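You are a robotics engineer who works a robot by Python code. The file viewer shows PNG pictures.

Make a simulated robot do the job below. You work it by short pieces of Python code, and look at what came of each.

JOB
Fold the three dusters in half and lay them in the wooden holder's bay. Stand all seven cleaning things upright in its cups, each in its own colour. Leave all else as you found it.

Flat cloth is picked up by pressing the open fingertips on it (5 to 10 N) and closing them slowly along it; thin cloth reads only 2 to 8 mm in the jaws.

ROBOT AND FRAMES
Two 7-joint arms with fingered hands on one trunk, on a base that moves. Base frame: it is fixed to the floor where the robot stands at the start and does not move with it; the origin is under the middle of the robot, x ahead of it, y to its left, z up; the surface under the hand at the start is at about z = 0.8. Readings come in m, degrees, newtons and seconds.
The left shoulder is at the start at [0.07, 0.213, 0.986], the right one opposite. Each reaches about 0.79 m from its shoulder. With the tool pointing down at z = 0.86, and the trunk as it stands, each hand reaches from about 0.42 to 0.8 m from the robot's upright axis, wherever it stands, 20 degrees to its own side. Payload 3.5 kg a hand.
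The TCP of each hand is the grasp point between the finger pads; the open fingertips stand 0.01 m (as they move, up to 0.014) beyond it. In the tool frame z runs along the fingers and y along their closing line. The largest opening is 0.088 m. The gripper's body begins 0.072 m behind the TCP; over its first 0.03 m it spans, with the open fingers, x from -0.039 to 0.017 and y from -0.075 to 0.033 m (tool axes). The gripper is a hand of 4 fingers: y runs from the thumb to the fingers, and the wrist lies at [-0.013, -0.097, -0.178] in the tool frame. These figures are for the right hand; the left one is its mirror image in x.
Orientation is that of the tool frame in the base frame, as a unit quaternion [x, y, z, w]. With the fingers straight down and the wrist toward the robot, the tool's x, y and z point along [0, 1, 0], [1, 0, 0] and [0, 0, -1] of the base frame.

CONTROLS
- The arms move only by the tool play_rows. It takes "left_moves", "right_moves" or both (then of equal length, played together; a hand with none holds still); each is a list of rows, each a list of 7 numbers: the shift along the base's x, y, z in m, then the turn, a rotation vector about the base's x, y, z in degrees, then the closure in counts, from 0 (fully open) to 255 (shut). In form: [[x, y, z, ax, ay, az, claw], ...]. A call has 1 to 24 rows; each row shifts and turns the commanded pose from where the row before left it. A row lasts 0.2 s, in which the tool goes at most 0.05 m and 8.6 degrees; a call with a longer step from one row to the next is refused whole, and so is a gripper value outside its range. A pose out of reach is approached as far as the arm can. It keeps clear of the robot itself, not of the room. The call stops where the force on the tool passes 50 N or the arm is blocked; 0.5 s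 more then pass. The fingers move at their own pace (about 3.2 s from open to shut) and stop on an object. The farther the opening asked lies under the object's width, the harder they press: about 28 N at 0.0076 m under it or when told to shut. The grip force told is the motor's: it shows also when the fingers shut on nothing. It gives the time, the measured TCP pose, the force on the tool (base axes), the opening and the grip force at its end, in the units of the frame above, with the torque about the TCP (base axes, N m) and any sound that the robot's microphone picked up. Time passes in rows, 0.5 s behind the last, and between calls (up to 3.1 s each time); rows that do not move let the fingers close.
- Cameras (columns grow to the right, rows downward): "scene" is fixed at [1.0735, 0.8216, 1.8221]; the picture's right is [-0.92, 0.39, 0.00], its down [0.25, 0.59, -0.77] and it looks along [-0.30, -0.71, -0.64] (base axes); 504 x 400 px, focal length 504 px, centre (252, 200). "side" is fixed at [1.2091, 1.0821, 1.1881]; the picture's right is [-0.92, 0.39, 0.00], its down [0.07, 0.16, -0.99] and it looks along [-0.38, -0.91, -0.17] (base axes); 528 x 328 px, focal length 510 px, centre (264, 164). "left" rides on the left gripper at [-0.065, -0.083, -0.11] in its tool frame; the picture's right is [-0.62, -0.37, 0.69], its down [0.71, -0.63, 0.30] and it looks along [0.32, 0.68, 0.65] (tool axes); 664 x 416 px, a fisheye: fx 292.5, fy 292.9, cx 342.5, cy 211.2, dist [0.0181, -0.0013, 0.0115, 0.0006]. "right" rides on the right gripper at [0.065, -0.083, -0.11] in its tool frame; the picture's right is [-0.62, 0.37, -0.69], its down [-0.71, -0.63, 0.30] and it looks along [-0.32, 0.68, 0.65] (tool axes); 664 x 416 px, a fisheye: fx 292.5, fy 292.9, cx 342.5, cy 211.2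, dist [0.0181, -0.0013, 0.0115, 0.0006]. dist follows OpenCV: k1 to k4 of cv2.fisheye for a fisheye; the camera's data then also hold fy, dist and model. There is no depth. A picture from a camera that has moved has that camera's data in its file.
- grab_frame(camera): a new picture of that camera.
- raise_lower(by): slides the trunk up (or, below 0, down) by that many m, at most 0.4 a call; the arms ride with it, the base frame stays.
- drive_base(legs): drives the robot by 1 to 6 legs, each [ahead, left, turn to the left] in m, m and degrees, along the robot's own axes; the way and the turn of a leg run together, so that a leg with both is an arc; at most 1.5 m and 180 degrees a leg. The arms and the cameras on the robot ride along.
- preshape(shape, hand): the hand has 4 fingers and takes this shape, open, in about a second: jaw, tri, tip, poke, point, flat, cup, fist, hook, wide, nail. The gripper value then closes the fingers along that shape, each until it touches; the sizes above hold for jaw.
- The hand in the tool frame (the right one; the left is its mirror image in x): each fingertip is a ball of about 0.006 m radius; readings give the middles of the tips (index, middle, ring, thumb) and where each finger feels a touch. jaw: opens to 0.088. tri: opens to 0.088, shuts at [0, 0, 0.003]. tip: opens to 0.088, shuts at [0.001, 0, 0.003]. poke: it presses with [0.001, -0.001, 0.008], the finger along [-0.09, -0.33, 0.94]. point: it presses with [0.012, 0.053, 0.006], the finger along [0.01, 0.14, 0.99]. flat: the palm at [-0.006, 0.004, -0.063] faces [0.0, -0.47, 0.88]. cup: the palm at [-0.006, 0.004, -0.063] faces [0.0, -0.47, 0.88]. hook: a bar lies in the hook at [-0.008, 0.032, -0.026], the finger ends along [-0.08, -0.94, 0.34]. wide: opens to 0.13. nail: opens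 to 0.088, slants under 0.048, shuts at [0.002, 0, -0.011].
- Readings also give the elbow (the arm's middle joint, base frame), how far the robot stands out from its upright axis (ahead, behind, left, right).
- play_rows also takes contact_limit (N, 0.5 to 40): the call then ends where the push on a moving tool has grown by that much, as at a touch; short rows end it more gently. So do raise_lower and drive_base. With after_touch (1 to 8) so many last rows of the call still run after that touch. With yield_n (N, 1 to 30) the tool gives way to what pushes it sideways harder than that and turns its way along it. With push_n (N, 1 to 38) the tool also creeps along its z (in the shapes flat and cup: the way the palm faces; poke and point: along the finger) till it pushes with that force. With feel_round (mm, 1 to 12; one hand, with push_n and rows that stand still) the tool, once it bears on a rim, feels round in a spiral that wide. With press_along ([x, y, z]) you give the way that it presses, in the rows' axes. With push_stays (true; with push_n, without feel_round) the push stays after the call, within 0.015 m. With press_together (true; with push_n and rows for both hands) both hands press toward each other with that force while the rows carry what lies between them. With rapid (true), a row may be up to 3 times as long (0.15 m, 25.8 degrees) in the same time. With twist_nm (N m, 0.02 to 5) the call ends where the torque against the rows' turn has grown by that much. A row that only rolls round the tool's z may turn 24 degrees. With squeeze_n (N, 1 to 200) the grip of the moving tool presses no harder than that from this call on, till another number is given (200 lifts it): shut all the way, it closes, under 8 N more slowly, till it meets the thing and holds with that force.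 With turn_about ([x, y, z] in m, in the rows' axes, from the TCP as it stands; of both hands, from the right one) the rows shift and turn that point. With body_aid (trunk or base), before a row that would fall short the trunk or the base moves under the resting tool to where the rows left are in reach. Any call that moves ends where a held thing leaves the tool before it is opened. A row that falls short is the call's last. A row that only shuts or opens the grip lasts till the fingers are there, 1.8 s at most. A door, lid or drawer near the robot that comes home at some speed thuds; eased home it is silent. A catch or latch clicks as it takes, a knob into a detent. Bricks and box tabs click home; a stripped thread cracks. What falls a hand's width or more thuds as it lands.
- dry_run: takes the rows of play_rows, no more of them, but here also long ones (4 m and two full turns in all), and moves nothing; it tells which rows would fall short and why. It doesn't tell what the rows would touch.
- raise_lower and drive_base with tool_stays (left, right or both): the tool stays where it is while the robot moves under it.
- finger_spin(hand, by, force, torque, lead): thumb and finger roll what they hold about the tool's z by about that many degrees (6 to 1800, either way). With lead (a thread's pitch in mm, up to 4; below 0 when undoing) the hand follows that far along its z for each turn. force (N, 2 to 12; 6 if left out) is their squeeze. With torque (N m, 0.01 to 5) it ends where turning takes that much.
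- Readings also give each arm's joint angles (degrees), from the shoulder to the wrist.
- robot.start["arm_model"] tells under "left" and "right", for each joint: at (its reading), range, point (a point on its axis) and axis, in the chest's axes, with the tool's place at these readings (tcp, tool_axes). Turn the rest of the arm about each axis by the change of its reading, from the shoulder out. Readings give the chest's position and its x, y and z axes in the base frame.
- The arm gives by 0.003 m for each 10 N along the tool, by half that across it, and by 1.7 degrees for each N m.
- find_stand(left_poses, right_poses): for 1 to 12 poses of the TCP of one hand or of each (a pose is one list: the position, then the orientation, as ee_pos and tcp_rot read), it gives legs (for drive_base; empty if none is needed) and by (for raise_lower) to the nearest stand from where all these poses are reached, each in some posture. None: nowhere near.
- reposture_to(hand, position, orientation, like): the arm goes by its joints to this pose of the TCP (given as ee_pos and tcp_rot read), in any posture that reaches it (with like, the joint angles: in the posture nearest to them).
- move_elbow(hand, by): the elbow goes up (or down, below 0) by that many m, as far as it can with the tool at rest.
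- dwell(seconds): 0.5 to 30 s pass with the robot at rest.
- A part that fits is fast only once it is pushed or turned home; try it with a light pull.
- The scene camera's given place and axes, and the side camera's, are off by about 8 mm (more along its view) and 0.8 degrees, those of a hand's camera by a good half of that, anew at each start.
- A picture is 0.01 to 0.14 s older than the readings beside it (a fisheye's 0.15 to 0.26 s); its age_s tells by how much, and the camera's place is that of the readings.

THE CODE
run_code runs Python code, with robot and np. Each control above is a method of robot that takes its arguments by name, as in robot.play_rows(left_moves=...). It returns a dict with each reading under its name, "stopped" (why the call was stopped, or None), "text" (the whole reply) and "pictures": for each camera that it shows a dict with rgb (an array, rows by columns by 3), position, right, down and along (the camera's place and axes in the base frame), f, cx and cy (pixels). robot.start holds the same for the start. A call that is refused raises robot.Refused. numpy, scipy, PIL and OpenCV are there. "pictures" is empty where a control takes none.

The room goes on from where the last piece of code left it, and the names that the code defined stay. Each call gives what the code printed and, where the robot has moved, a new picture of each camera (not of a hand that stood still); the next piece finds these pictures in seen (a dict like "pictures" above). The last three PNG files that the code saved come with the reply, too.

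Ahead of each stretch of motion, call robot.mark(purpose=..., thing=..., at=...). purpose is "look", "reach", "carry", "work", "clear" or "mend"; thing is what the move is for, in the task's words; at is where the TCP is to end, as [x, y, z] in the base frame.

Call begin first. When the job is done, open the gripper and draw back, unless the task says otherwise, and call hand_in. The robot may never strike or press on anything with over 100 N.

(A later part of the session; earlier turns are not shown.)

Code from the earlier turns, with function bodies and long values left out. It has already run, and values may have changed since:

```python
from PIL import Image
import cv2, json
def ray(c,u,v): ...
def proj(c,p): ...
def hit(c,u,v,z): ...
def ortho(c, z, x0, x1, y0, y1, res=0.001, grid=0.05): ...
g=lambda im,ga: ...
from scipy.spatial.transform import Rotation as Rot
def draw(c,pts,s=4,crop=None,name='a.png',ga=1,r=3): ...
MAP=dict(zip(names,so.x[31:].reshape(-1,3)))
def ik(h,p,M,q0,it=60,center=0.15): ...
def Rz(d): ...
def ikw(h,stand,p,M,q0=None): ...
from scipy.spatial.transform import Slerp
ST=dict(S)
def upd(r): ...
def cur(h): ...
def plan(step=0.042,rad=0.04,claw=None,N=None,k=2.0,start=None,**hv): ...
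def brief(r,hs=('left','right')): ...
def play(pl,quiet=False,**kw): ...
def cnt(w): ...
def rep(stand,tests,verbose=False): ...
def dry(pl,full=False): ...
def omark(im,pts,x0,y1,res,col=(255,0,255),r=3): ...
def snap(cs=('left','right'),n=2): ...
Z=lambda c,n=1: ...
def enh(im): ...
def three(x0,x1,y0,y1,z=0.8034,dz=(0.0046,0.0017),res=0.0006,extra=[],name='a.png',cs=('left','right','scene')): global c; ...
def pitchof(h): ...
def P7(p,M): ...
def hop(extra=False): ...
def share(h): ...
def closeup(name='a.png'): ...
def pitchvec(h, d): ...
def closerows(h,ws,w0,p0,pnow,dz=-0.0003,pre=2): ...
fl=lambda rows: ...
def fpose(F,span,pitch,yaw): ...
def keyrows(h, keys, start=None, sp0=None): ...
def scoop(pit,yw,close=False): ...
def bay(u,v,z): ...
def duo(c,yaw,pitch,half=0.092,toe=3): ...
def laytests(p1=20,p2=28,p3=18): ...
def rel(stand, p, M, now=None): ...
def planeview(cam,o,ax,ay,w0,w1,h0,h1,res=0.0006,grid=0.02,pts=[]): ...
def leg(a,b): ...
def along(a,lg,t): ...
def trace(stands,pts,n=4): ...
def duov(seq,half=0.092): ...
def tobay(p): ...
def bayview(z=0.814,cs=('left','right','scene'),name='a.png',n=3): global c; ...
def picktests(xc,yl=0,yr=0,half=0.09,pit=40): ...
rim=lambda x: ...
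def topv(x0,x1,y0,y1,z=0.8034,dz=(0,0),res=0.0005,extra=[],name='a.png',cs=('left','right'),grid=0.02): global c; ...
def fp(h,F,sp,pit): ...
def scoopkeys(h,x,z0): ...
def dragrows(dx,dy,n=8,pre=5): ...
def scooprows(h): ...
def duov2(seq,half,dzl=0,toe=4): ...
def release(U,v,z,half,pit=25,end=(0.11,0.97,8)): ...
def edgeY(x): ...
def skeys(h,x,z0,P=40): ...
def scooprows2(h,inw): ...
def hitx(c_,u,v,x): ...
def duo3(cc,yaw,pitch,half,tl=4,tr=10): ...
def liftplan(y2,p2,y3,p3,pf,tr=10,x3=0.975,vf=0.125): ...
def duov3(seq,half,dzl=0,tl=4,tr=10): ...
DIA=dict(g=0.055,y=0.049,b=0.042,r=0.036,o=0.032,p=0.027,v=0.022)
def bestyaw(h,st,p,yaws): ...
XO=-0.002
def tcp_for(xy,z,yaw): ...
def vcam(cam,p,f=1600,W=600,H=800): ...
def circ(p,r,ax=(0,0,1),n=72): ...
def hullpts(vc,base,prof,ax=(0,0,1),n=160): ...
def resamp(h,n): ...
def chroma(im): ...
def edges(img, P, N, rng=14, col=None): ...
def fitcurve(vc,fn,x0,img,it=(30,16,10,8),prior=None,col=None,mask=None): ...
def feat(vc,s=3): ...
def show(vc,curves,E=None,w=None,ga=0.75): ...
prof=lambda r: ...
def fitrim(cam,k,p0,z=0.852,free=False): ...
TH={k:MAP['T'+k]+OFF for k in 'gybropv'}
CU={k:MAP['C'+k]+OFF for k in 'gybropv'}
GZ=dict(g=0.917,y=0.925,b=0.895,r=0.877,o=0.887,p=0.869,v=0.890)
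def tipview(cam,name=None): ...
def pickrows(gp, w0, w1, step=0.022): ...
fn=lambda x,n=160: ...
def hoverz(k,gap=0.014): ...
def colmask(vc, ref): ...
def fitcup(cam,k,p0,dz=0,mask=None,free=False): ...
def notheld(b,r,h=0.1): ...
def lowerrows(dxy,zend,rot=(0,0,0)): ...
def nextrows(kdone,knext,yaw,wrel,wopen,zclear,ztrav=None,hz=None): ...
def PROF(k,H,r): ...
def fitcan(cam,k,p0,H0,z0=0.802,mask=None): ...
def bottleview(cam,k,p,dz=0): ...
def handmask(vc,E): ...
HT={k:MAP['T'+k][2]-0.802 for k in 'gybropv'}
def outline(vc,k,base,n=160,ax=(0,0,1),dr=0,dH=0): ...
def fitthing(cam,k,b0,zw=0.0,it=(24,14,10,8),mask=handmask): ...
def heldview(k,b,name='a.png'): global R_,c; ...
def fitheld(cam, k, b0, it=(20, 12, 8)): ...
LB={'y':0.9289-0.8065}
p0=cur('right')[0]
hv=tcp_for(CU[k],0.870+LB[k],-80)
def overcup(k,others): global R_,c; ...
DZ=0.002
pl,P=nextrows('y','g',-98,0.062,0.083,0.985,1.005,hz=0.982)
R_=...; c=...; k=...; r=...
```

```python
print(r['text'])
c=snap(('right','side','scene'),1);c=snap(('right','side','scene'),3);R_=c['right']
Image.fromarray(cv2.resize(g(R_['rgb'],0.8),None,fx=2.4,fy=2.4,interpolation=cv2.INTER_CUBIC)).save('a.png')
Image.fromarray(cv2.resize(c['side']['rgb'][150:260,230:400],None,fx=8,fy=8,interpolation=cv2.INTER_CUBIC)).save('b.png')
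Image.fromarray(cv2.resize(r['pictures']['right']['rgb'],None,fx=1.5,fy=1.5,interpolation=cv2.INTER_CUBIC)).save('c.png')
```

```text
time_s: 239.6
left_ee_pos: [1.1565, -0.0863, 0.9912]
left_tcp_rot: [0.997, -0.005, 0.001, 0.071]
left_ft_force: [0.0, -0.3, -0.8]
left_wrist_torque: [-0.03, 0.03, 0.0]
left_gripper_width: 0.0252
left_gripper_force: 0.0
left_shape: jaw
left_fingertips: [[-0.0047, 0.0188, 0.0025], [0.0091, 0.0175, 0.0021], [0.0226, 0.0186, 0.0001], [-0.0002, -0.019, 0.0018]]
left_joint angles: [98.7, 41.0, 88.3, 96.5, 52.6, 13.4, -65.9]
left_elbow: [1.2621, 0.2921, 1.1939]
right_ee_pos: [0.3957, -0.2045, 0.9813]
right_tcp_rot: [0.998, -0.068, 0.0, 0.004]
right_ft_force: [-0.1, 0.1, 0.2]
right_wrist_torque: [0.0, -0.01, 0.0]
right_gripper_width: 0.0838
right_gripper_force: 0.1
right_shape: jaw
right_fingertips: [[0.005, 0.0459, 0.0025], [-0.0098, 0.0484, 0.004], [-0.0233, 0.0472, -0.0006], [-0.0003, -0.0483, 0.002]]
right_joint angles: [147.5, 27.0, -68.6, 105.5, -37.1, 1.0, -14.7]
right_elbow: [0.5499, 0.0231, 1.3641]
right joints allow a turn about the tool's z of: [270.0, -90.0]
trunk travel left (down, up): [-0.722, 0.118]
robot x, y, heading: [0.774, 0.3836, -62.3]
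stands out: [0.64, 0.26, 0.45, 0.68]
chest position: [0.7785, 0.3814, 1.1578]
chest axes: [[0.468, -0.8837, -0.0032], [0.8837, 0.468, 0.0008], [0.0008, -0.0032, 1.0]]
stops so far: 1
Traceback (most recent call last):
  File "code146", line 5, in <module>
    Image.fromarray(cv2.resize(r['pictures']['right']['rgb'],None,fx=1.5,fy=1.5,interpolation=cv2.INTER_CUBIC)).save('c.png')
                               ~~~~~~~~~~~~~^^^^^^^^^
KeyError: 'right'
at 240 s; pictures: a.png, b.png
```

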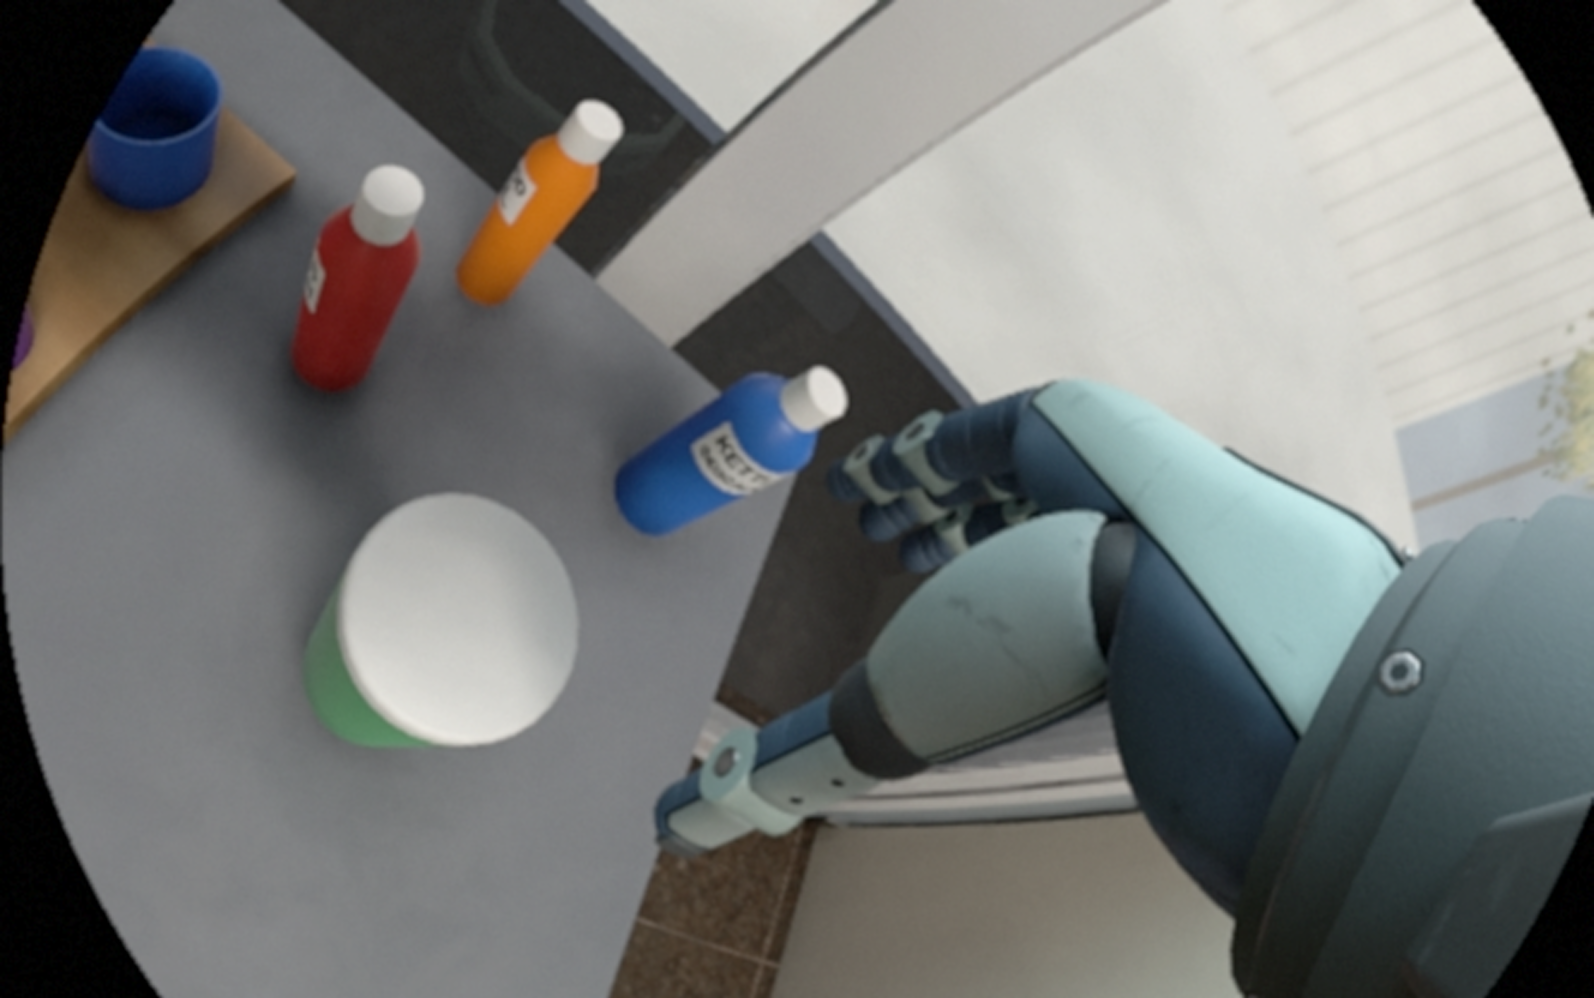

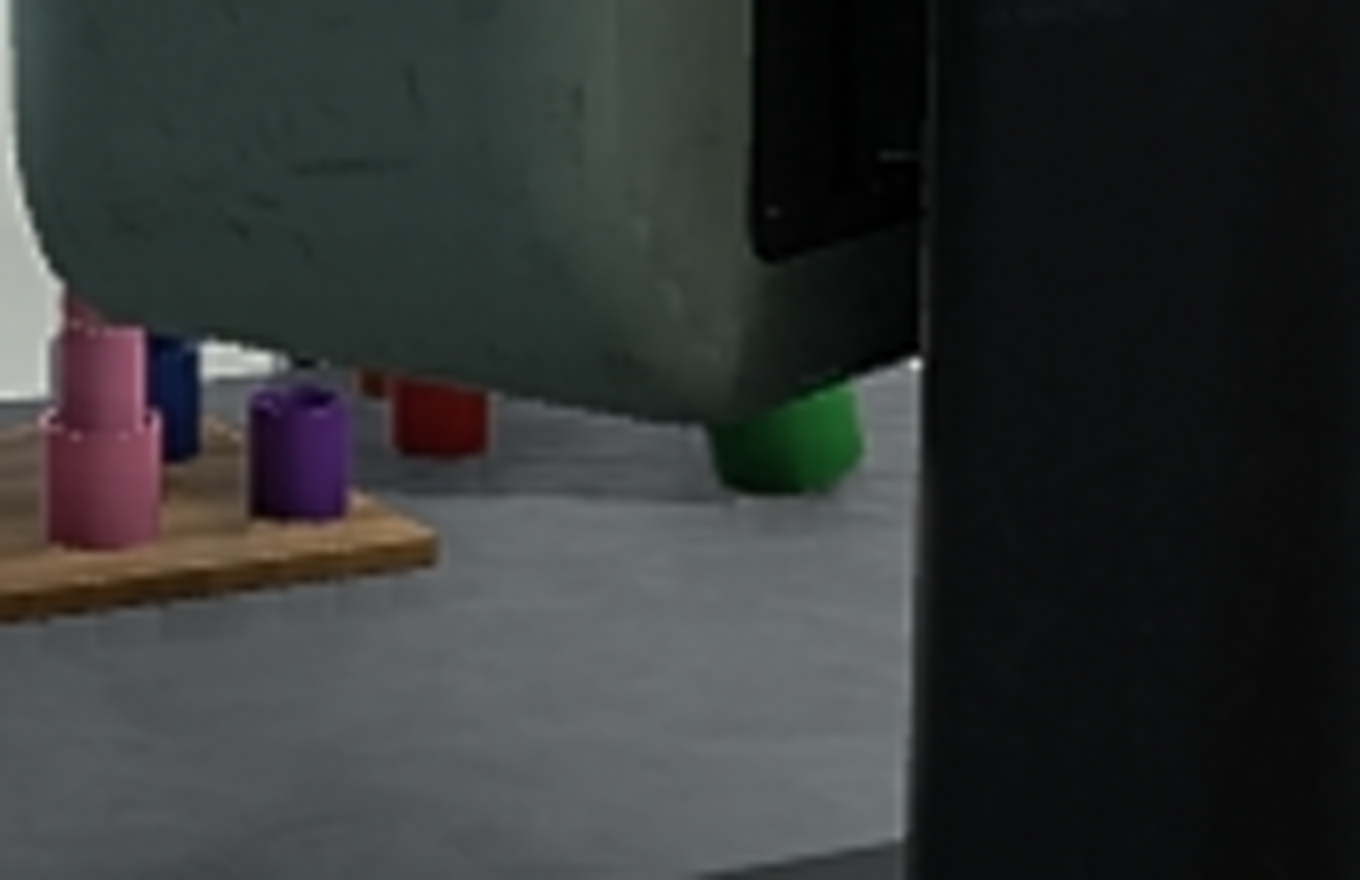

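```python
c=snap(('right','side'),4);R_=c['right']
ctr=hit(R_,460/2.4,620/2.4,0.945);vc=vcam(R_,ctr,f=1000,W=700,H=700)
def lidfn(x,n=160):
    ax=np.array([x[3],x[4],0.1]);ax/=np.linalg.norm(ax);top=np.array(x[:3])
    return hullpts(vc,top-ax*HT['g'],[(0,0.0275),(HT['g']-0.011,0.0275),(HT['g']-0.011,0.028),(HT['g'],0.028)],ax,n=n)
for t0 in ([0.02,0.025],[0.03,0.01]):
    x,E,w=fitcurve(vc,lidfn,[*ctr,*t0],feat(vc,2),it=(40,24,14,8))
    ax=np.array([x[3],x[4],0.1]);ax/=np.linalg.norm(ax);base=x[:3]-ax*HT['g'];tilt=np.degrees(np.arccos(ax[2]))
    print('top',x[:3].round(4),'base',base.round(4),'tilt',tilt.round(1),'dir',np.degrees(np.arctan2(ax[1],ax[0])).round(),'lowest z',(base[2]-0.0275*np.sin(np.radians(tilt))).round(4))
Image.fromarray(show(vc,[lidfn(x)[0]],E,w)).save('a.png')
draw(c['side'],list(circ(base-[0.002,-0.006,0.001],0.0275,ax,36))+list(circ(base-[0.002,-0.006,0.001]+ax*0.03,0.0275,ax,36)),s=14,crop=(300,180,360,225),name='b.png')
```

```text
top [ 0.4491 -0.1778  0.9362] base [ 0.4417 -0.1977  0.8017] tilt 9.0 dir 70.0 lowest z 0.7974
top [ 0.4491 -0.1778  0.9362] base [ 0.4423 -0.1979  0.8017] tilt 9.0 dir 71.0 lowest z 0.7974
at 240 s; pictures: a.png, b.png
```

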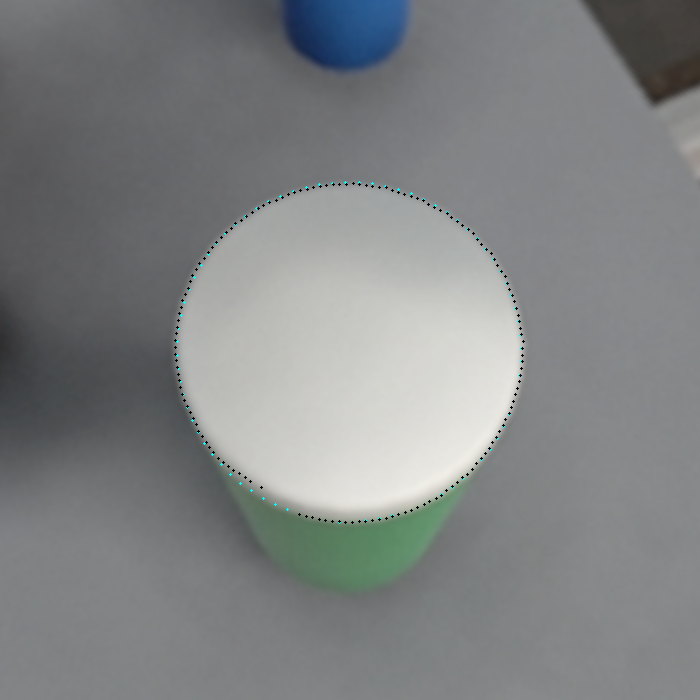

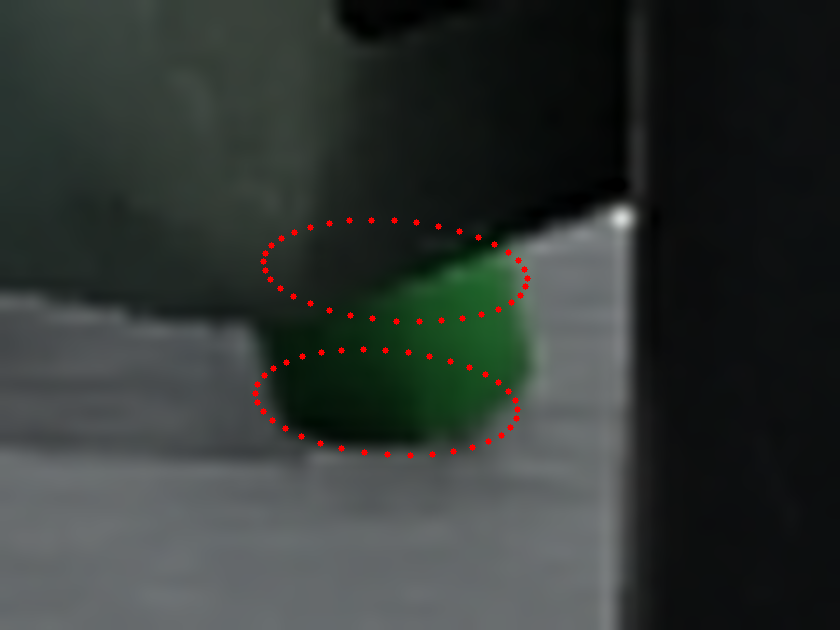

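```python
robot.mark(purpose='mend',thing='green can',at=list(map(float,cur('right')[0])))
r=upd(robot.dwell(seconds=2.0));brief(r,('right',))
ims=[]
for i in range(4):
    c=snap(('right',),1);ims.append(c['right']['rgb'])
Image.fromarray(np.vstack([np.hstack(ims[:2]),np.hstack(ims[2:])])).save('a.png')
```

```text
t 242.0 stopped None base [0.774, 0.3836, -62.3] chest z 1.1578
right [0.3957, -0.2044, 0.9813] F [-0.1, -0.1, 0.1] T [0.02, -0.01, 0.0] w 0.0838 gf 0.0 q [147.5, 27.0, -68.5, 105.6, -37.0, 1.0, -14.6]
  left_mean force : [-0.17, -0.26, -0.53]
  right_mean force : [-0.16, 0.03, 0.06]
  stops so far : 1
at 242 s; pictures: scene, side, a.png
```

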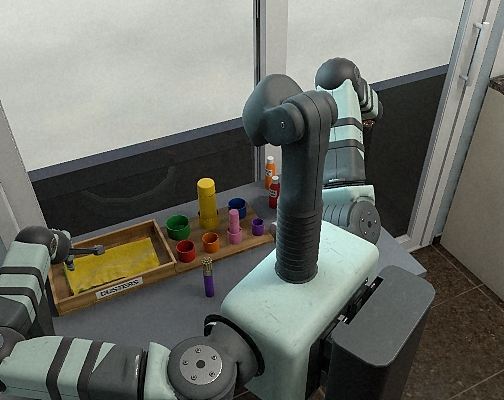

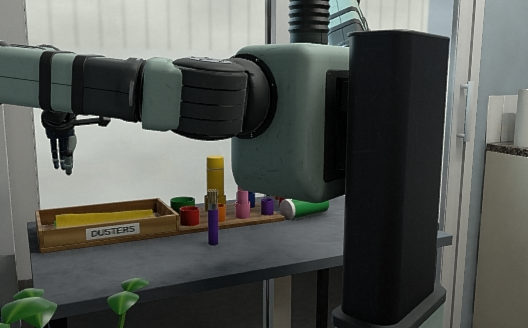

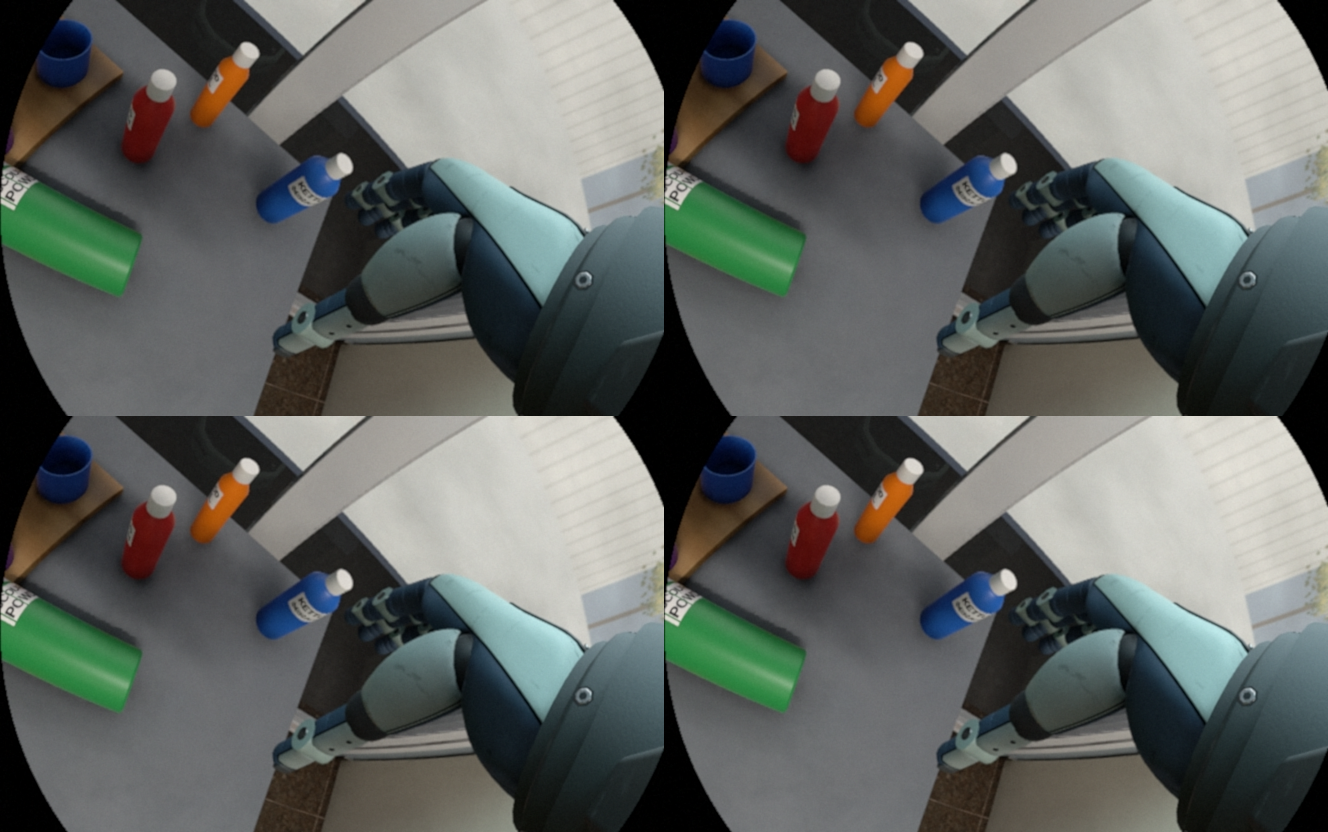

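```python
c=snap(('right','side','scene'),1);c=snap(('right','side','scene'),5);R_=c['right']
zc=0.8025+0.0275
b0=hit(R_,130,263,zc);m0=hit(R_,10,205,zc);print(b0,m0)
a0=(m0-b0)/np.linalg.norm(m0-b0);az=np.arctan2(a0[1],a0[0])
vc=vcam(R_,b0+a0*0.04,f=1300,W=900,H=800)
def lyfn(x,n=200):
    ax=np.array([np.cos(x[2]*10),np.sin(x[2]*10),0]);return hullpts(vc,[x[0],x[1],zc],[(0,x[3]),(HT['g'],x[3])],ax,n=n)
def vis(E):
    uv=np.array([proj(R_,vc['position']+ray(vc,*e)) for e in E]);return (uv[:,0]>8)*1.0
x,E,w=fitcurve(vc,lyfn,[b0[0],b0[1],az/10,0.0275],np.dstack([colmask(vc,None)*0.5,feat(vc,2.5)*0.6]),mask=vis)
GA=np.array([np.cos(x[2]*10),np.sin(x[2]*10),0]);GB=np.array([x[0],x[1],zc]);print('base',GB.round(4),'azimuth',np.degrees(x[2]*10).round(1),'r',x[3].round(4),'lid',(GB+GA*HT['g']).round(4))
Image.fromarray(show(vc,[lyfn(x)[0]],E,w)).save('a.png')
o=np.array([0.002,-0.0065,0.0005])
draw(c['side'],list(circ(GB-o,0.0275,GA,24))+list(circ(GB-o+GA*HT['g'],0.028,GA,24))+[MAP['bdNm']],s=14,crop=(255,180,345,235),name='b.png')
Image.fromarray(omark(ortho(R_,0.803,0.30,0.70,-0.45,-0.05,res=0.0005,grid=0.02),[GB,GB+GA*HT['g'],MAP['bdNm']+o,MAP['Cv']+o],0.30,-0.05,0.0005)).save('c.png')
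```

```text
[ 0.4777 -0.1741  0.83  ] [ 0.5867 -0.1448  0.83  ]
base [ 0.4752 -0.1729  0.83  ] azimuth 14.6 r 0.0279 lid [ 0.6069 -0.1386  0.83  ]
at 242 s; pictures: a.png, b.png, c.png
```

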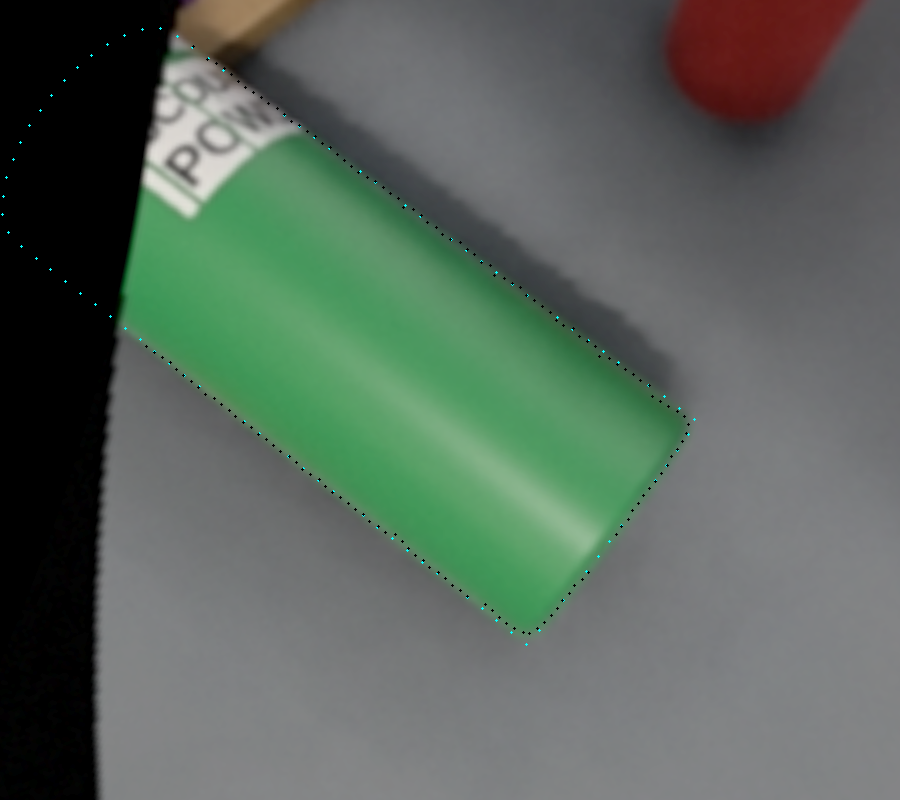

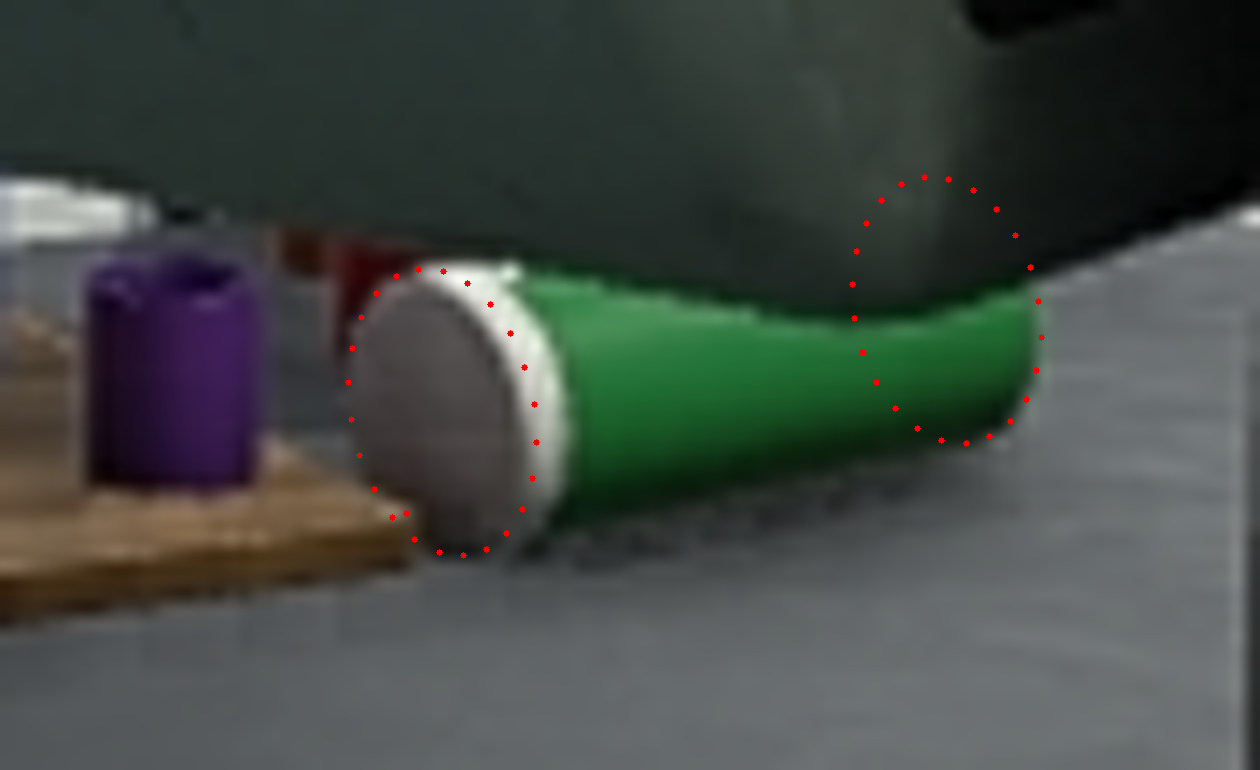

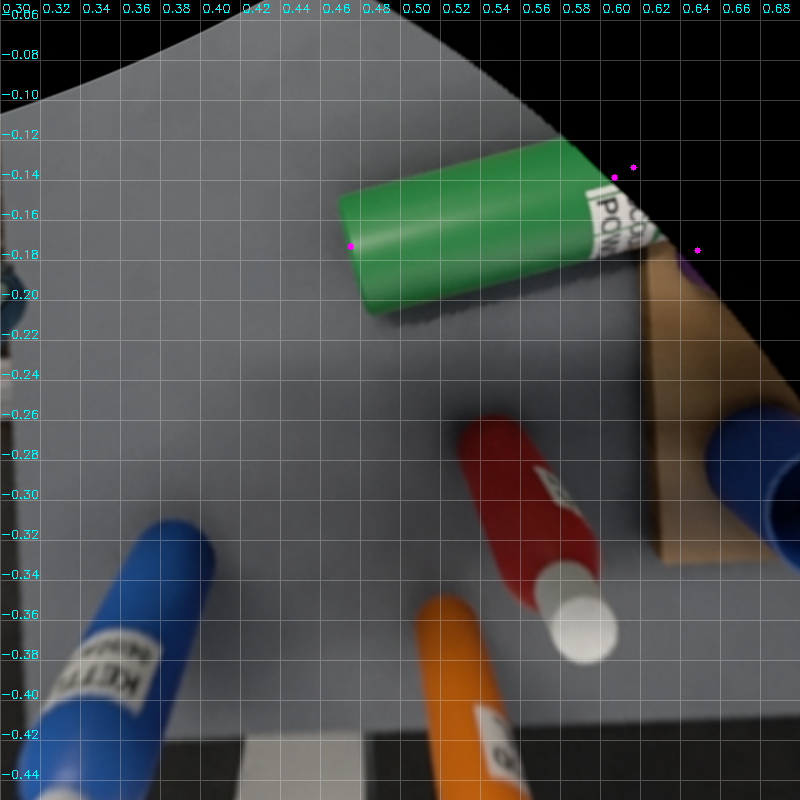

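```python
def slant_pick(s,alpha):
    a=GA;up=np.array([0,0,1.]);al=np.radians(alpha)
    zt=-up*np.cos(al)-a*np.sin(al);xt=a*np.cos(al)-up*np.sin(al);return GB+a*s,np.stack([xt,np.cross(zt,xt),zt],1)
def slant_up(p,az,alpha):
    hdir=Rz(az)@[1,0,0];up=np.array([0,0,1.]);al=np.radians(alpha)
    zt=hdir*np.cos(al)-up*np.sin(al);xt=hdir*np.sin(al)+up*np.cos(al);return np.array(p,float),np.stack([xt,np.cross(zt,xt),zt],1)
def follow(st,poses,q0,n=8,verbose=False):
    x,y,hd,zc=st;B=Rz(hd);q=np.array(q0,float);out=[];prev=None
    for nm,(p,M) in poses:
        if prev is None: q,err,mg,pts=ikw('right',st,p,M,q0=q);out.append((nm,mg,err,q.copy(),pts[3],0));prev=(p,M);continue
        sl=Slerp([0,1],Rot.from_matrix([prev[1],M]));mm=999;ee=0;qa=q.copy()
        for t in np.linspace(0,1,n+1)[1:]:
            q,err,mg,pts=ik('right',B.T@(prev[0]*(1-t)+np.array(p)*t-[x,y,zc]),B.T@sl(t).as_matrix(),q,it=14);mm=min(mm,mg);ee=max(ee,err)
        out.append((nm,mm,ee,q.copy(),B@pts[3]+[x,y,zc],np.abs(q-qa).max()));prev=(np.array(p),M)
    if verbose:
        for o in out: print('%-8s mg %3d err %.3f'%o[:3],o[3].round(0),'elbow',o[4].round(2),'dq %d'%o[5])
    return out
def greenseq(al,az):
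    pk=slant_pick(0.078,al);cg=np.r_[CU['g'][:2],0.90]
    return [('hov',(pk[0]+[0,0,0.1],pk[1])),('pick',pk),('lift',(pk[0]+[0,0,0.13],pk[1])),('turn',slant_up([0.76,-0.12,1.05],az+15,al)),('over',slant_up(cg+[0,0,0.1],az,al)),('place',slant_up(cg,az,al))]
q_now=np.array(ST['right_joint angles'])
for st_ in [(0.774,0.3836,-62.3,1.158),(0.76,0.40,-75,1.158),(0.76,0.40,-88,1.158),(0.72,0.44,-70,1.158),(0.72,0.44,-85,1.158),(0.80,0.36,-88,1.158)]:
    for al,az in [(30,-90),(30,-75),(20,-90)]:
        o=follow(st_,greenseq(al,az),q_now)
        print(st_,al,az,' '.join('%s:%d%s'%(a[0],a[1],'!' if a[2]>0.003 else '') for a in o))
```

```text
(0.774, 0.3836, -62.3, 1.158) 30 -90 hov:7 pick:8 lift:6 turn:0! over:0! place:0!
(0.774, 0.3836, -62.3, 1.158) 30 -75 hov:7 pick:8 lift:6 turn:0! over:1 place:6
(0.774, 0.3836, -62.3, 1.158) 20 -90 hov:9 pick:10 lift:8 turn:0! over:0! place:0!
(0.76, 0.4, -75, 1.158) 30 -90 hov:20 pick:21 lift:19 turn:2 over:0! place:0!
(0.76, 0.4, -75, 1.158) 30 -75 hov:20 pick:21 lift:19 turn:8 over:0! place:0!
(0.76, 0.4, -75, 1.158) 20 -90 hov:21 pick:21 lift:20 turn:0! over:0! place:0!
(0.76, 0.4, -88, 1.158) 30 -90 hov:28 pick:29 lift:32 turn:0! over:0! place:0!
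(0.76, 0.4, -88, 1.158) 30 -75 hov:28 pick:29 lift:32 turn:5 over:0! place:0!
(0.76, 0.4, -88, 1.158) 20 -90 hov:28 pick:30 lift:32 turn:0! over:0! place:0!
(0.72, 0.44, -70, 1.158) 30 -90 hov:27 pick:27 lift:26 turn:3 over:0! place:0!
(0.72, 0.44, -70, 1.158) 30 -75 hov:27 pick:27 lift:26 turn:11 over:0! place:0!
(0.72, 0.44, -70, 1.158) 20 -90 hov:27 pick:27 lift:24 turn:0 over:0! place:0!
(0.72, 0.44, -85, 1.158) 30 -90 hov:25 pick:26 lift:30 turn:0! over:0! place:0!
(0.72, 0.44, -85, 1.158) 30 -75 hov:25 pick:26 lift:30 turn:6 over:0! place:0!
(0.72, 0.44, -85, 1.158) 20 -90 hov:27 pick:28 lift:33 turn:0! over:0! place:0!
(0.8, 0.36, -88, 1.158) 30 -90 hov:21 pick:22 lift:21 turn:0! over:0! place:0!
(0.8, 0.36, -88, 1.158) 30 -75 hov:21 pick:22 lift:21 turn:4 over:0! place:0!
(0.8, 0.36, -88, 1.158) 20 -90 hov:22 pick:22 lift:21 turn:0! over:0! place:0!
at 242 s; pictures: none, as the robot has not moved
```

```python
print(cur('right')[0],ST['time_s'])
TH['r'][:2]=[0.546,-0.276];TH['o'][:2]=[0.522,-0.363];TH['b'][:2]=[0.385,-0.331]
for k in 'grobv': CU[k][:2]=MAP['C'+k][:2]+[0.005,-0.0062]
TH['v'][:2]=MAP['Tv'][:2]+[0.004,-0.006]
def fullseq(st,al=25,P=(0.56,-0.10),az=0):
    sh=np.array(st[:2])+Rz(st[2])[:2,:2]@[0.07,-0.213]
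    def top(xy,z,dy=0):
        b=np.degrees(np.arctan2(xy[1]-sh[1],xy[0]-sh[0]));return tcp_for(xy,z,np.clip(b+8+dy,-105,-62))
    pk=slant_pick(0.078,al);su=slant_up([*P,0.881],az,al)
    s=[('hov',(pk[0]+[0,0,0.1],pk[1])),('pick',pk),('lift',(pk[0]+[0,0,0.07],pk[1])),('up',(su[0]+[0,0,0.03],su[1])),('stand',su),('regr',tcp_for(P,0.917,az-90)),('gl',tcp_for(P,1.06,az-85)),('go',top(CU['g'],1.06)),('gp',top(CU['g'],0.935)),('gc',top(CU['g'],1.03))]
    for k in 'robv':
        s+=[(k+'h',top(TH[k],1.03)),(k+'k',top(TH[k],GZ[k])),(k+'l',top(TH[k],1.03)),(k+'o',top(CU[k],1.03)),(k+'p',top(CU[k],GZ[k]+0.017)),(k+'c',top(CU[k],1.02))]
    return s
res=[]
for st_ in [(0.774,0.3836,-62.3,1.158),(0.774,0.3836,-62.3,1.25)]+[(x,y,hd,zc) for (x,y) in ((0.78,0.38),(0.74,0.42),(0.70,0.46)) for hd in (-70,-80) for zc in (1.158,1.25)]:
    o=follow(st_,[('now',cur('right'))]+fullseq(st_),q_now,n=4)[1:]
    w=sorted(o,key=lambda a:a[1])[:5]
    print(st_,'min',' '.join('%s:%d%s'%(a[0],a[1],'!' if a[2]>0.003 else '') for a in w),'| travel %d maxdq %d'%(sum(a[5] for a in o),max(a[5] for a in o)))
```

```text
[ 0.3957 -0.2044  0.9813] 242.0
(0.774, 0.3836, -62.3, 1.158) min gl:0 vh:1 vk:1 vl:1 regr:2 | travel 1004 maxdq 65
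(0.774, 0.3836, -62.3, 1.25) min gl:1 vo:1 vh:2 vl:2 vk:4 | travel 1128 maxdq 75
(0.78, 0.38, -70, 1.158) min gl:3 regr:5 go:6 vl:7 vk:7 | travel 984 maxdq 69
(0.78, 0.38, -70, 1.25) min gl:0 vo:7 vl:8 vh:8 go:8 | travel 1127 maxdq 105
(0.78, 0.38, -80, 1.158) min gl:0! go:5 regr:11 hov:11 gp:14 | travel 947 maxdq 67
(0.78, 0.38, -80, 1.25) min gl:10 vo:16 vh:17 vl:17 hov:18 | travel 1038 maxdq 77
(0.74, 0.42, -70, 1.158) min gl:4 go:10 hov:11 regr:12 gp:14 | travel 939 maxdq 70
(0.74, 0.42, -70, 1.25) min gl:10 hov:19 regr:20 vo:20 vh:21 | travel 1072 maxdq 90
(0.74, 0.42, -80, 1.158) min gl:7 ok:9 go:10 gp:11 gc:11 | travel 976 maxdq 89
(0.74, 0.42, -80, 1.25) min gp:8 gc:10 ok:10! go:12 oh:13 | travel 1064 maxdq 86
(0.7, 0.46, -70, 1.158) min ok:2! gl:2 ol:7! oh:9 hov:11 | travel 1005 maxdq 103
(0.7, 0.46, -70, 1.25) min bk:0! gp:2! ol:3! ok:3! bl:9 | travel 1139 maxdq 100
(0.7, 0.46, -80, 1.158) min rh:0! rk:0! rl:0! ro:0! rp:0! | travel 1956 maxdq 247
(0.7, 0.46, -80, 1.25) min gc:3! gp:3! go:3! ro:4 rp:5 | travel 987 maxdq 94
at 242 s; pictures: none, as the robot has not moved
```

```python
best=[]
for st_ in [(x,y,hd,zc) for (x,y) in ((0.77,0.39),(0.755,0.405),(0.74,0.40),(0.72,0.40)) for hd in (-72,-77,-82) for zc in (1.21,1.26)]:
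    o=follow(st_,[('now',cur('right'))]+fullseq(st_,P=(0.53,-0.165)),q_now,n=4)[2:]
    w=sorted(o,key=lambda a:a[1])[:5]
    print(st_,'min',' '.join('%s:%d%s'%(a[0],a[1],'!' if a[2]>0.003 else '') for a in w),'| travel %d maxdq %d'%(sum(a[5] for a in o),max(a[5] for a in o)))
st_=(0.755,0.405,-77,1.25);o=follow(st_,[('now',cur('right'))]+fullseq(st_,P=(0.53,-0.165)),q_now,n=6,verbose=True)
```

```text
(0.77, 0.39, -72, 1.21) min gl:0 vo:11 vh:12 vl:12 vk:12 | travel 970 maxdq 75
(0.77, 0.39, -72, 1.26) min gl:11 vo:12 vh:13 vl:13 vk:15 | travel 1048 maxdq 85
(0.77, 0.39, -77, 1.21) min gl:8 vo:16 vh:17 vl:17 vk:17 | travel 942 maxdq 69
(0.77, 0.39, -77, 1.26) min gl:17 vo:17 vh:18 vl:18 vk:20 | travel 998 maxdq 81
(0.77, 0.39, -82, 1.21) min gl:16 go:17 gp:18 gc:18 pick:19 | travel 936 maxdq 71
(0.77, 0.39, -82, 1.26) min ok:15! gp:16 gc:18 go:18 vk:20 | travel 1000 maxdq 80
(0.755, 0.405, -72, 1.21) min gl:4 vo:16 vh:17 vl:17 vk:18 | travel 956 maxdq 75
(0.755, 0.405, -72, 1.26) min gl:13 vo:17 vh:18 vl:18 vk:20 | travel 1020 maxdq 82
(0.755, 0.405, -77, 1.21) min gl:12 pick:19 go:21 gp:21 vo:21 | travel 940 maxdq 71
(0.755, 0.405, -77, 1.26) min ol:0! ok:8 bk:12 oo:14 vh:17 | travel 1095 maxdq 81
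(0.755, 0.405, -82, 1.21) min gp:13 go:13 ok:13! gc:14 pick:18 | travel 966 maxdq 72
(0.755, 0.405, -82, 1.26) min ok:3! ol:3! gp:11 gc:12 go:13 | travel 1020 maxdq 79
(0.74, 0.4, -72, 1.21) min gl:6 vo:17 pick:19 vh:19 vl:19 | travel 948 maxdq 76
(0.74, 0.4, -72, 1.26) min gl:15 vo:19 vh:20 vl:20 pick:22 | travel 1005 maxdq 85
(0.74, 0.4, -77, 1.21) min gl:13 pick:18 go:19 gp:19 gc:20 | travel 930 maxdq 74
(0.74, 0.4, -77, 1.26) min ok:13 gp:18 gc:19 go:20 pick:20 | travel 989 maxdq 84
(0.74, 0.4, -82, 1.21) min ok:10 gp:11 go:11 gc:11 pick:18 | travel 945 maxdq 74
(0.74, 0.4, -82, 1.26) min gp:8 ol:9 ok:9! gc:10 go:11 | travel 1001 maxdq 82
(0.72, 0.4, -72, 1.21) min gl:9 pick:18 vo:21 vk:21 go:23 | travel 935 maxdq 76
(0.72, 0.4, -72, 1.26) min gl:18 pick:21 vo:22 vk:22 gp:23 | travel 988 maxdq 88
(0.72, 0.4, -77, 1.21) min gp:16 go:16 gl:16 gc:16 pick:18 | travel 922 maxdq 77
(0.72, 0.4, -77, 1.26) min ok:13 gp:14 gc:15 go:16 vk:19 | travel 978 maxdq 87
(0.72, 0.4, -82, 1.21) min gp:5 gc:6 go:7 ok:10 vk:15 | travel 941 maxdq 77
(0.72, 0.4, -82, 1.26) min ok:1! gp:2 gc:4 go:7 ol:9 | travel 1009 maxdq 84
now      mg  43 err 0.000 [126.  20. -34.  94. -23.   8.  -5.] elbow [0.5  0.04 1.39] dq 0
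hov      mg  19 err 0.000 [121.  -3.  -9. 114.  12.  31.  -6.] elbow [0.64 0.03 1.38] dq 34
pick     mg  22 err 0.000 [102.   8.   3. 100.  22.  38. -12.] elbow [ 0.59 -0.    1.28] dq 18
lift     mg  32 err 0.000 [116.  15.   7. 110.  27.  36. -18.] elbow [0.56 0.01 1.35] dq 13
up       mg  29 err 0.000 [ 77.  62.  30.  70. -54. -19.  -8.] elbow [0.35 0.09 1.19] dq 80
stand    mg  30 err 0.000 [ 64.  60.  43.  62. -53. -22.  -9.] elbow [0.36 0.1  1.16] dq 13
regr     mg  36 err 0.000 [120.  47.  18. 107.  21.  26. -30.] elbow [0.4  0.06 1.33] dq 73
gl       mg  22 err 0.000 [148.  51.  18. 114.  38.  10. -33.] elbow [0.37 0.12 1.4 ] dq 27
go       mg  23 err 0.000 [113.   1.  41.  58.  32. -15. -32.] elbow [0.64 0.02 1.35] dq 56
gp       mg  22 err 0.000 [ 96.  -1.  42.  49.  27.  -6. -37.] elbow [0.65 0.01 1.26] dq 16
gc       mg  23 err 0.000 [107.   2.  47.  56.  36. -10. -38.] elbow [0.64 0.01 1.32] dq 11
rh       mg  34 err 0.000 [120.  44.  37.  82.  35.   0. -43.] elbow [0.42 0.05 1.35] dq 41
rk       mg  51 err 0.000 [ 97.  39.  37.  70.  18.   7. -43.] elbow [0.45 0.02 1.26] dq 23
rl       mg  48 err 0.000 [120.  43.  37.  82.  35.   0. -43.] elbow [0.42 0.05 1.35] dq 23
ro       mg  31 err 0.000 [115.   8.  53.  87.  42.   7. -24.] elbow [0.61 0.02 1.36] dq 35
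rp       mg  28 err 0.000 [ 96.   5.  49.  78.  33.  18. -31.] elbow [0.62 0.   1.27] dq 18
rc       mg  29 err 0.000 [111.  10.  58.  86.  46.  10. -27.] elbow [0.6  0.01 1.34] dq 14
oh       mg  37 err 0.000 [104.  30.  42.  40.  34. -20. -51.] elbow [0.49 0.01 1.29] dq 46
ok       mg   9 err 0.000 [ 76.  20.  25.  11.   7. -29. -28.] elbow [0.54 0.01 1.16] dq 28
ol       mg  24 err 0.000 [107.  28.  29.  43.  25. -23. -40.] elbow [0.5  0.01 1.3 ] dq 32
oo       mg  40 err 0.000 [122.  18.  44.  99.  34.   8. -25.] elbow [0.55 0.03 1.39] dq 55
op       mg  38 err 0.000 [103.  15.  41.  91.  25.  19. -32.] elbow [ 0.57 -0.    1.3 ] dq 18
oc       mg  39 err 0.000 [119.  20.  47.  98.  37.  10. -28.] elbow [0.54 0.02 1.37] dq 15
bh       mg  45 err 0.000 [110.  43.  31.  47.  30. -18. -45.] elbow [0.43 0.03 1.31] dq 51
bk       mg  28 err 0.000 [ 85.  38.  34.  31.  15. -18. -38.] elbow [0.45 0.02 1.21] dq 25
bl       mg  34 err 0.000 [111.  42.  28.  48.  28. -19. -43.] elbow [0.43 0.03 1.31] dq 26
bo       mg  51 err 0.000 [118.  28.  38.  79.  30.  -3. -39.] elbow [0.5  0.02 1.36] dq 31
bp       mg  48 err 0.000 [101.  26.  37.  71.  20.   4. -41.] elbow [0.52 0.   1.28] dq 16
bc       mg  49 err 0.000 [116.  28.  38.  79.  30.  -2. -40.] elbow [0.5  0.02 1.35] dq 14
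vh       mg  22 err 0.000 [125.   6.  57. 121.  52.  20.   6.] elbow [0.62 0.05 1.41] dq 46
vk       mg  23 err 0.000 [102.   2.  48. 110.  46.  39.  -2.] elbow [0.64 0.01 1.29] dq 23
vl       mg  23 err 0.000 [122.   7.  61. 121.  56.  21.   5.] elbow [0.61 0.04 1.4 ] dq 20
vo       mg  22 err 0.000 [125.  44.  43. 109.  40.  13. -36.] elbow [0.42 0.06 1.36] dq 41
vp       mg  35 err 0.000 [106.  41.  39. 101.  24.  24. -43.] elbow [0.44 0.02 1.29] dq 19
vc       mg  35 err 0.000 [123.  44.  43. 109.  39.  15. -37.] elbow [0.42 0.05 1.36] dq 17
at 242 s; pictures: none, as the robot has not moved
```

```python
st_=(0.745,0.39,-76,1.235)
o=follow(st_,[('now',cur('right'))]+fullseq(st_,P=(0.53,-0.165)),q_now,n=4)[1:];print(' '.join('%s:%d'%(a[0],a[1]) for a in o))
q,err,mg,pts=ikw('left',st_,cur('left')[0]+[0,0,0.077],cur('left')[1],q0=np.array(ST['left_joint angles']));print('left',q.round(),err,mg,pts[3].round(2))
lg=leg(np.array(ST['robot x, y, heading']),np.array(st_[:3]));print(lg)
robot.mark(purpose='mend',thing='green can',at=[0.551,-0.153,0.83])
r=upd(robot.raise_lower(by=0.077));brief(r)
if not r['stopped']:
    r=upd(robot.drive_base(legs=[lg],tool_stays='both'));brief(r);print(ST['right_elbow'],ST['left_elbow'])
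```

```text
hov:15 pick:20 lift:28 up:29 stand:29 regr:30 gl:14 go:23 gp:23 gc:23 rh:37 rk:48 rl:42 ro:29 rp:27 rc:28 oh:41 ok:38 ol:44 oo:41 op:41 oc:41 bh:41 bk:46 bl:48 bo:47 bp:51 bc:49 vh:21 vk:21 vl:21 vo:19 vp:31 vc:30
left [105.  65.  81. 104.  51.  11. -68.] 1.180574020300726e-16 32.529983693413314 [1.25 0.29 1.27]
[-0.016341556252342584, -0.024882275843834376, -13.700000000000003]
t 243.5 stopped None base [0.774, 0.3836, -62.3] chest z 1.2349
left [1.156, -0.0862, 1.0677] F [-0.1, -0.6, -0.3] T [0.02, 0.01, -0.01] w 0.0252 gf 0.1 q [98.5, 41.1, 88.5, 96.6, 52.6, 13.6, -65.9]
right [0.3963, -0.205, 1.0576] F [-0.2, 0.3, -0.1] T [-0.04, -0.01, 0.0] w 0.0838 gf 0.0 q [147.2, 26.9, -68.5, 105.6, -37.2, 1.1, -14.4]
  stops so far : 1
t 246.1 stopped None base [0.745, 0.3928, -75.8] chest z 1.2357
left [1.1563, -0.0858, 1.0686] F [-0.1, -0.6, -0.6] T [0.02, 0.01, 0.0] w 0.0252 gf 0.0 q [100.3, 65.1, 87.7, 105.0, 54.3, 12.7, -67.8]
right [0.3959, -0.2031, 1.0594] F [-0.3, -0.2, 0.0] T [0.04, -0.03, 0.02] w 0.0838 gf 0.1 q [138.5, 11.2, -46.8, 103.0, -30.4, 1.0, -2.8]
  stops so far : 1
[0.5329, 0.0551, 1.4372] [1.2562, 0.2939, 1.262]
at 246 s; pictures: scene, right, left, side
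```

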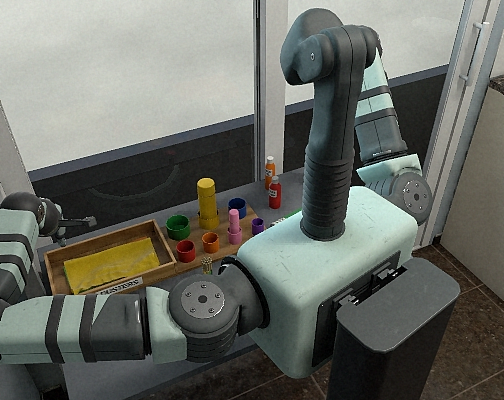

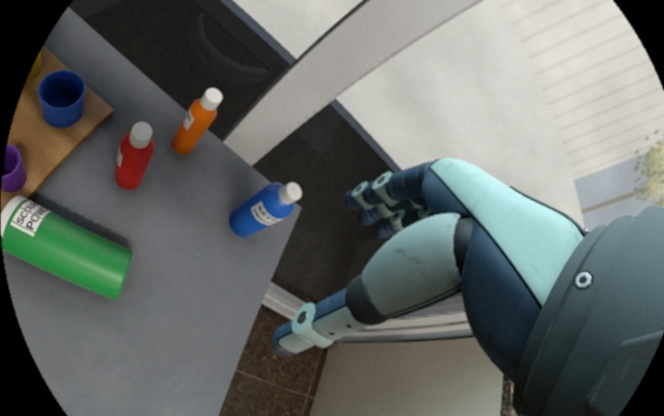

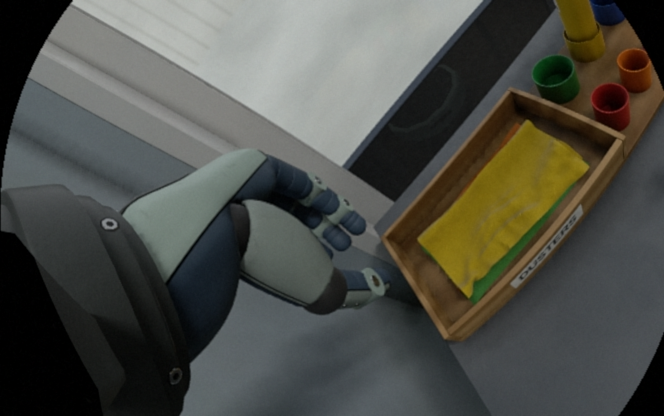

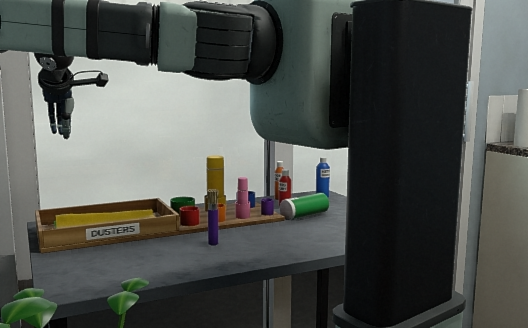

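```python
AL=25
pk=slant_pick(0.078,AL)
pl=plan(right=[(pk[0]+[-0.015,0.012,0.165],pk[1]),(pk[0]+[0,0,0.08],pk[1])],claw=0,rad=0.06,step=0.028)
print(len(pl['right_moves']),np.abs(np.array(pl['right_moves'])[:,3:6]).max())
r=dry(pl)
def fitlying(cam,B,A):
    vc=vcam(cam,B+A*0.068,f=min(4500*np.linalg.norm(B+A*0.068-cam['position']),2000),W=900,H=800)
    def fn(x,n=240):
        ax=np.array([np.cos(x[2]*10),np.sin(x[2]*10),0]);return hullpts(vc,[x[0],x[1],x[3]],[(0,0.0275),(HT['g']-0.011,0.0275),(HT['g']-0.011,0.028),(HT['g'],0.028)],ax,n=n)
    x,E,w=fitcurve(vc,fn,[B[0],B[1],np.arctan2(A[1],A[0])/10,B[2]],np.dstack([colmask(vc,None)*0.5,feat(vc,2.5)*0.6]),mask=lambda E:handmask(vc,E))
    A=np.array([np.cos(x[2]*10),np.sin(x[2]*10),0]);B=np.array([x[0],x[1],x[3]]);print('base',B.round(4),'azimuth',np.degrees(x[2]*10).round(1))
    return B,A,show(vc,[fn(x)[0]],E,w)
if 'every row' in r['text']:
    robot.mark(purpose='mend',thing='green can',at=list(map(float,pk[0])))
    r=play(pl);print(ST['right_elbow'])
    c=snap(('right',),1);c=snap(('right',),5);R_=c['right']
    B_,A_,im=fitlying(R_,GB,GA);Image.fromarray(im).save('a.png')
```

```text
12 3.4907390561300042
every row is in reach
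t 249.4 stopped None base [0.7451, 0.3927, -75.8] chest z 1.2354
right [0.5506, -0.1544, 0.9093] F [-0.3, 0.5, 0.1] T [-0.04, -0.03, 0.02] w 0.0836 gf 0.0 q [118.9, -10.7, -14.7, 118.1, 7.8, 34.5, 1.4]
  right joints allow a turn about the tool's z of : [200.0, -220.0]
  stops so far : 1
[0.6711, 0.0231, 1.3521]
base [ 0.4782 -0.17    0.8249] azimuth 14.6
at 249 s; pictures: scene, right, side, a.png
```

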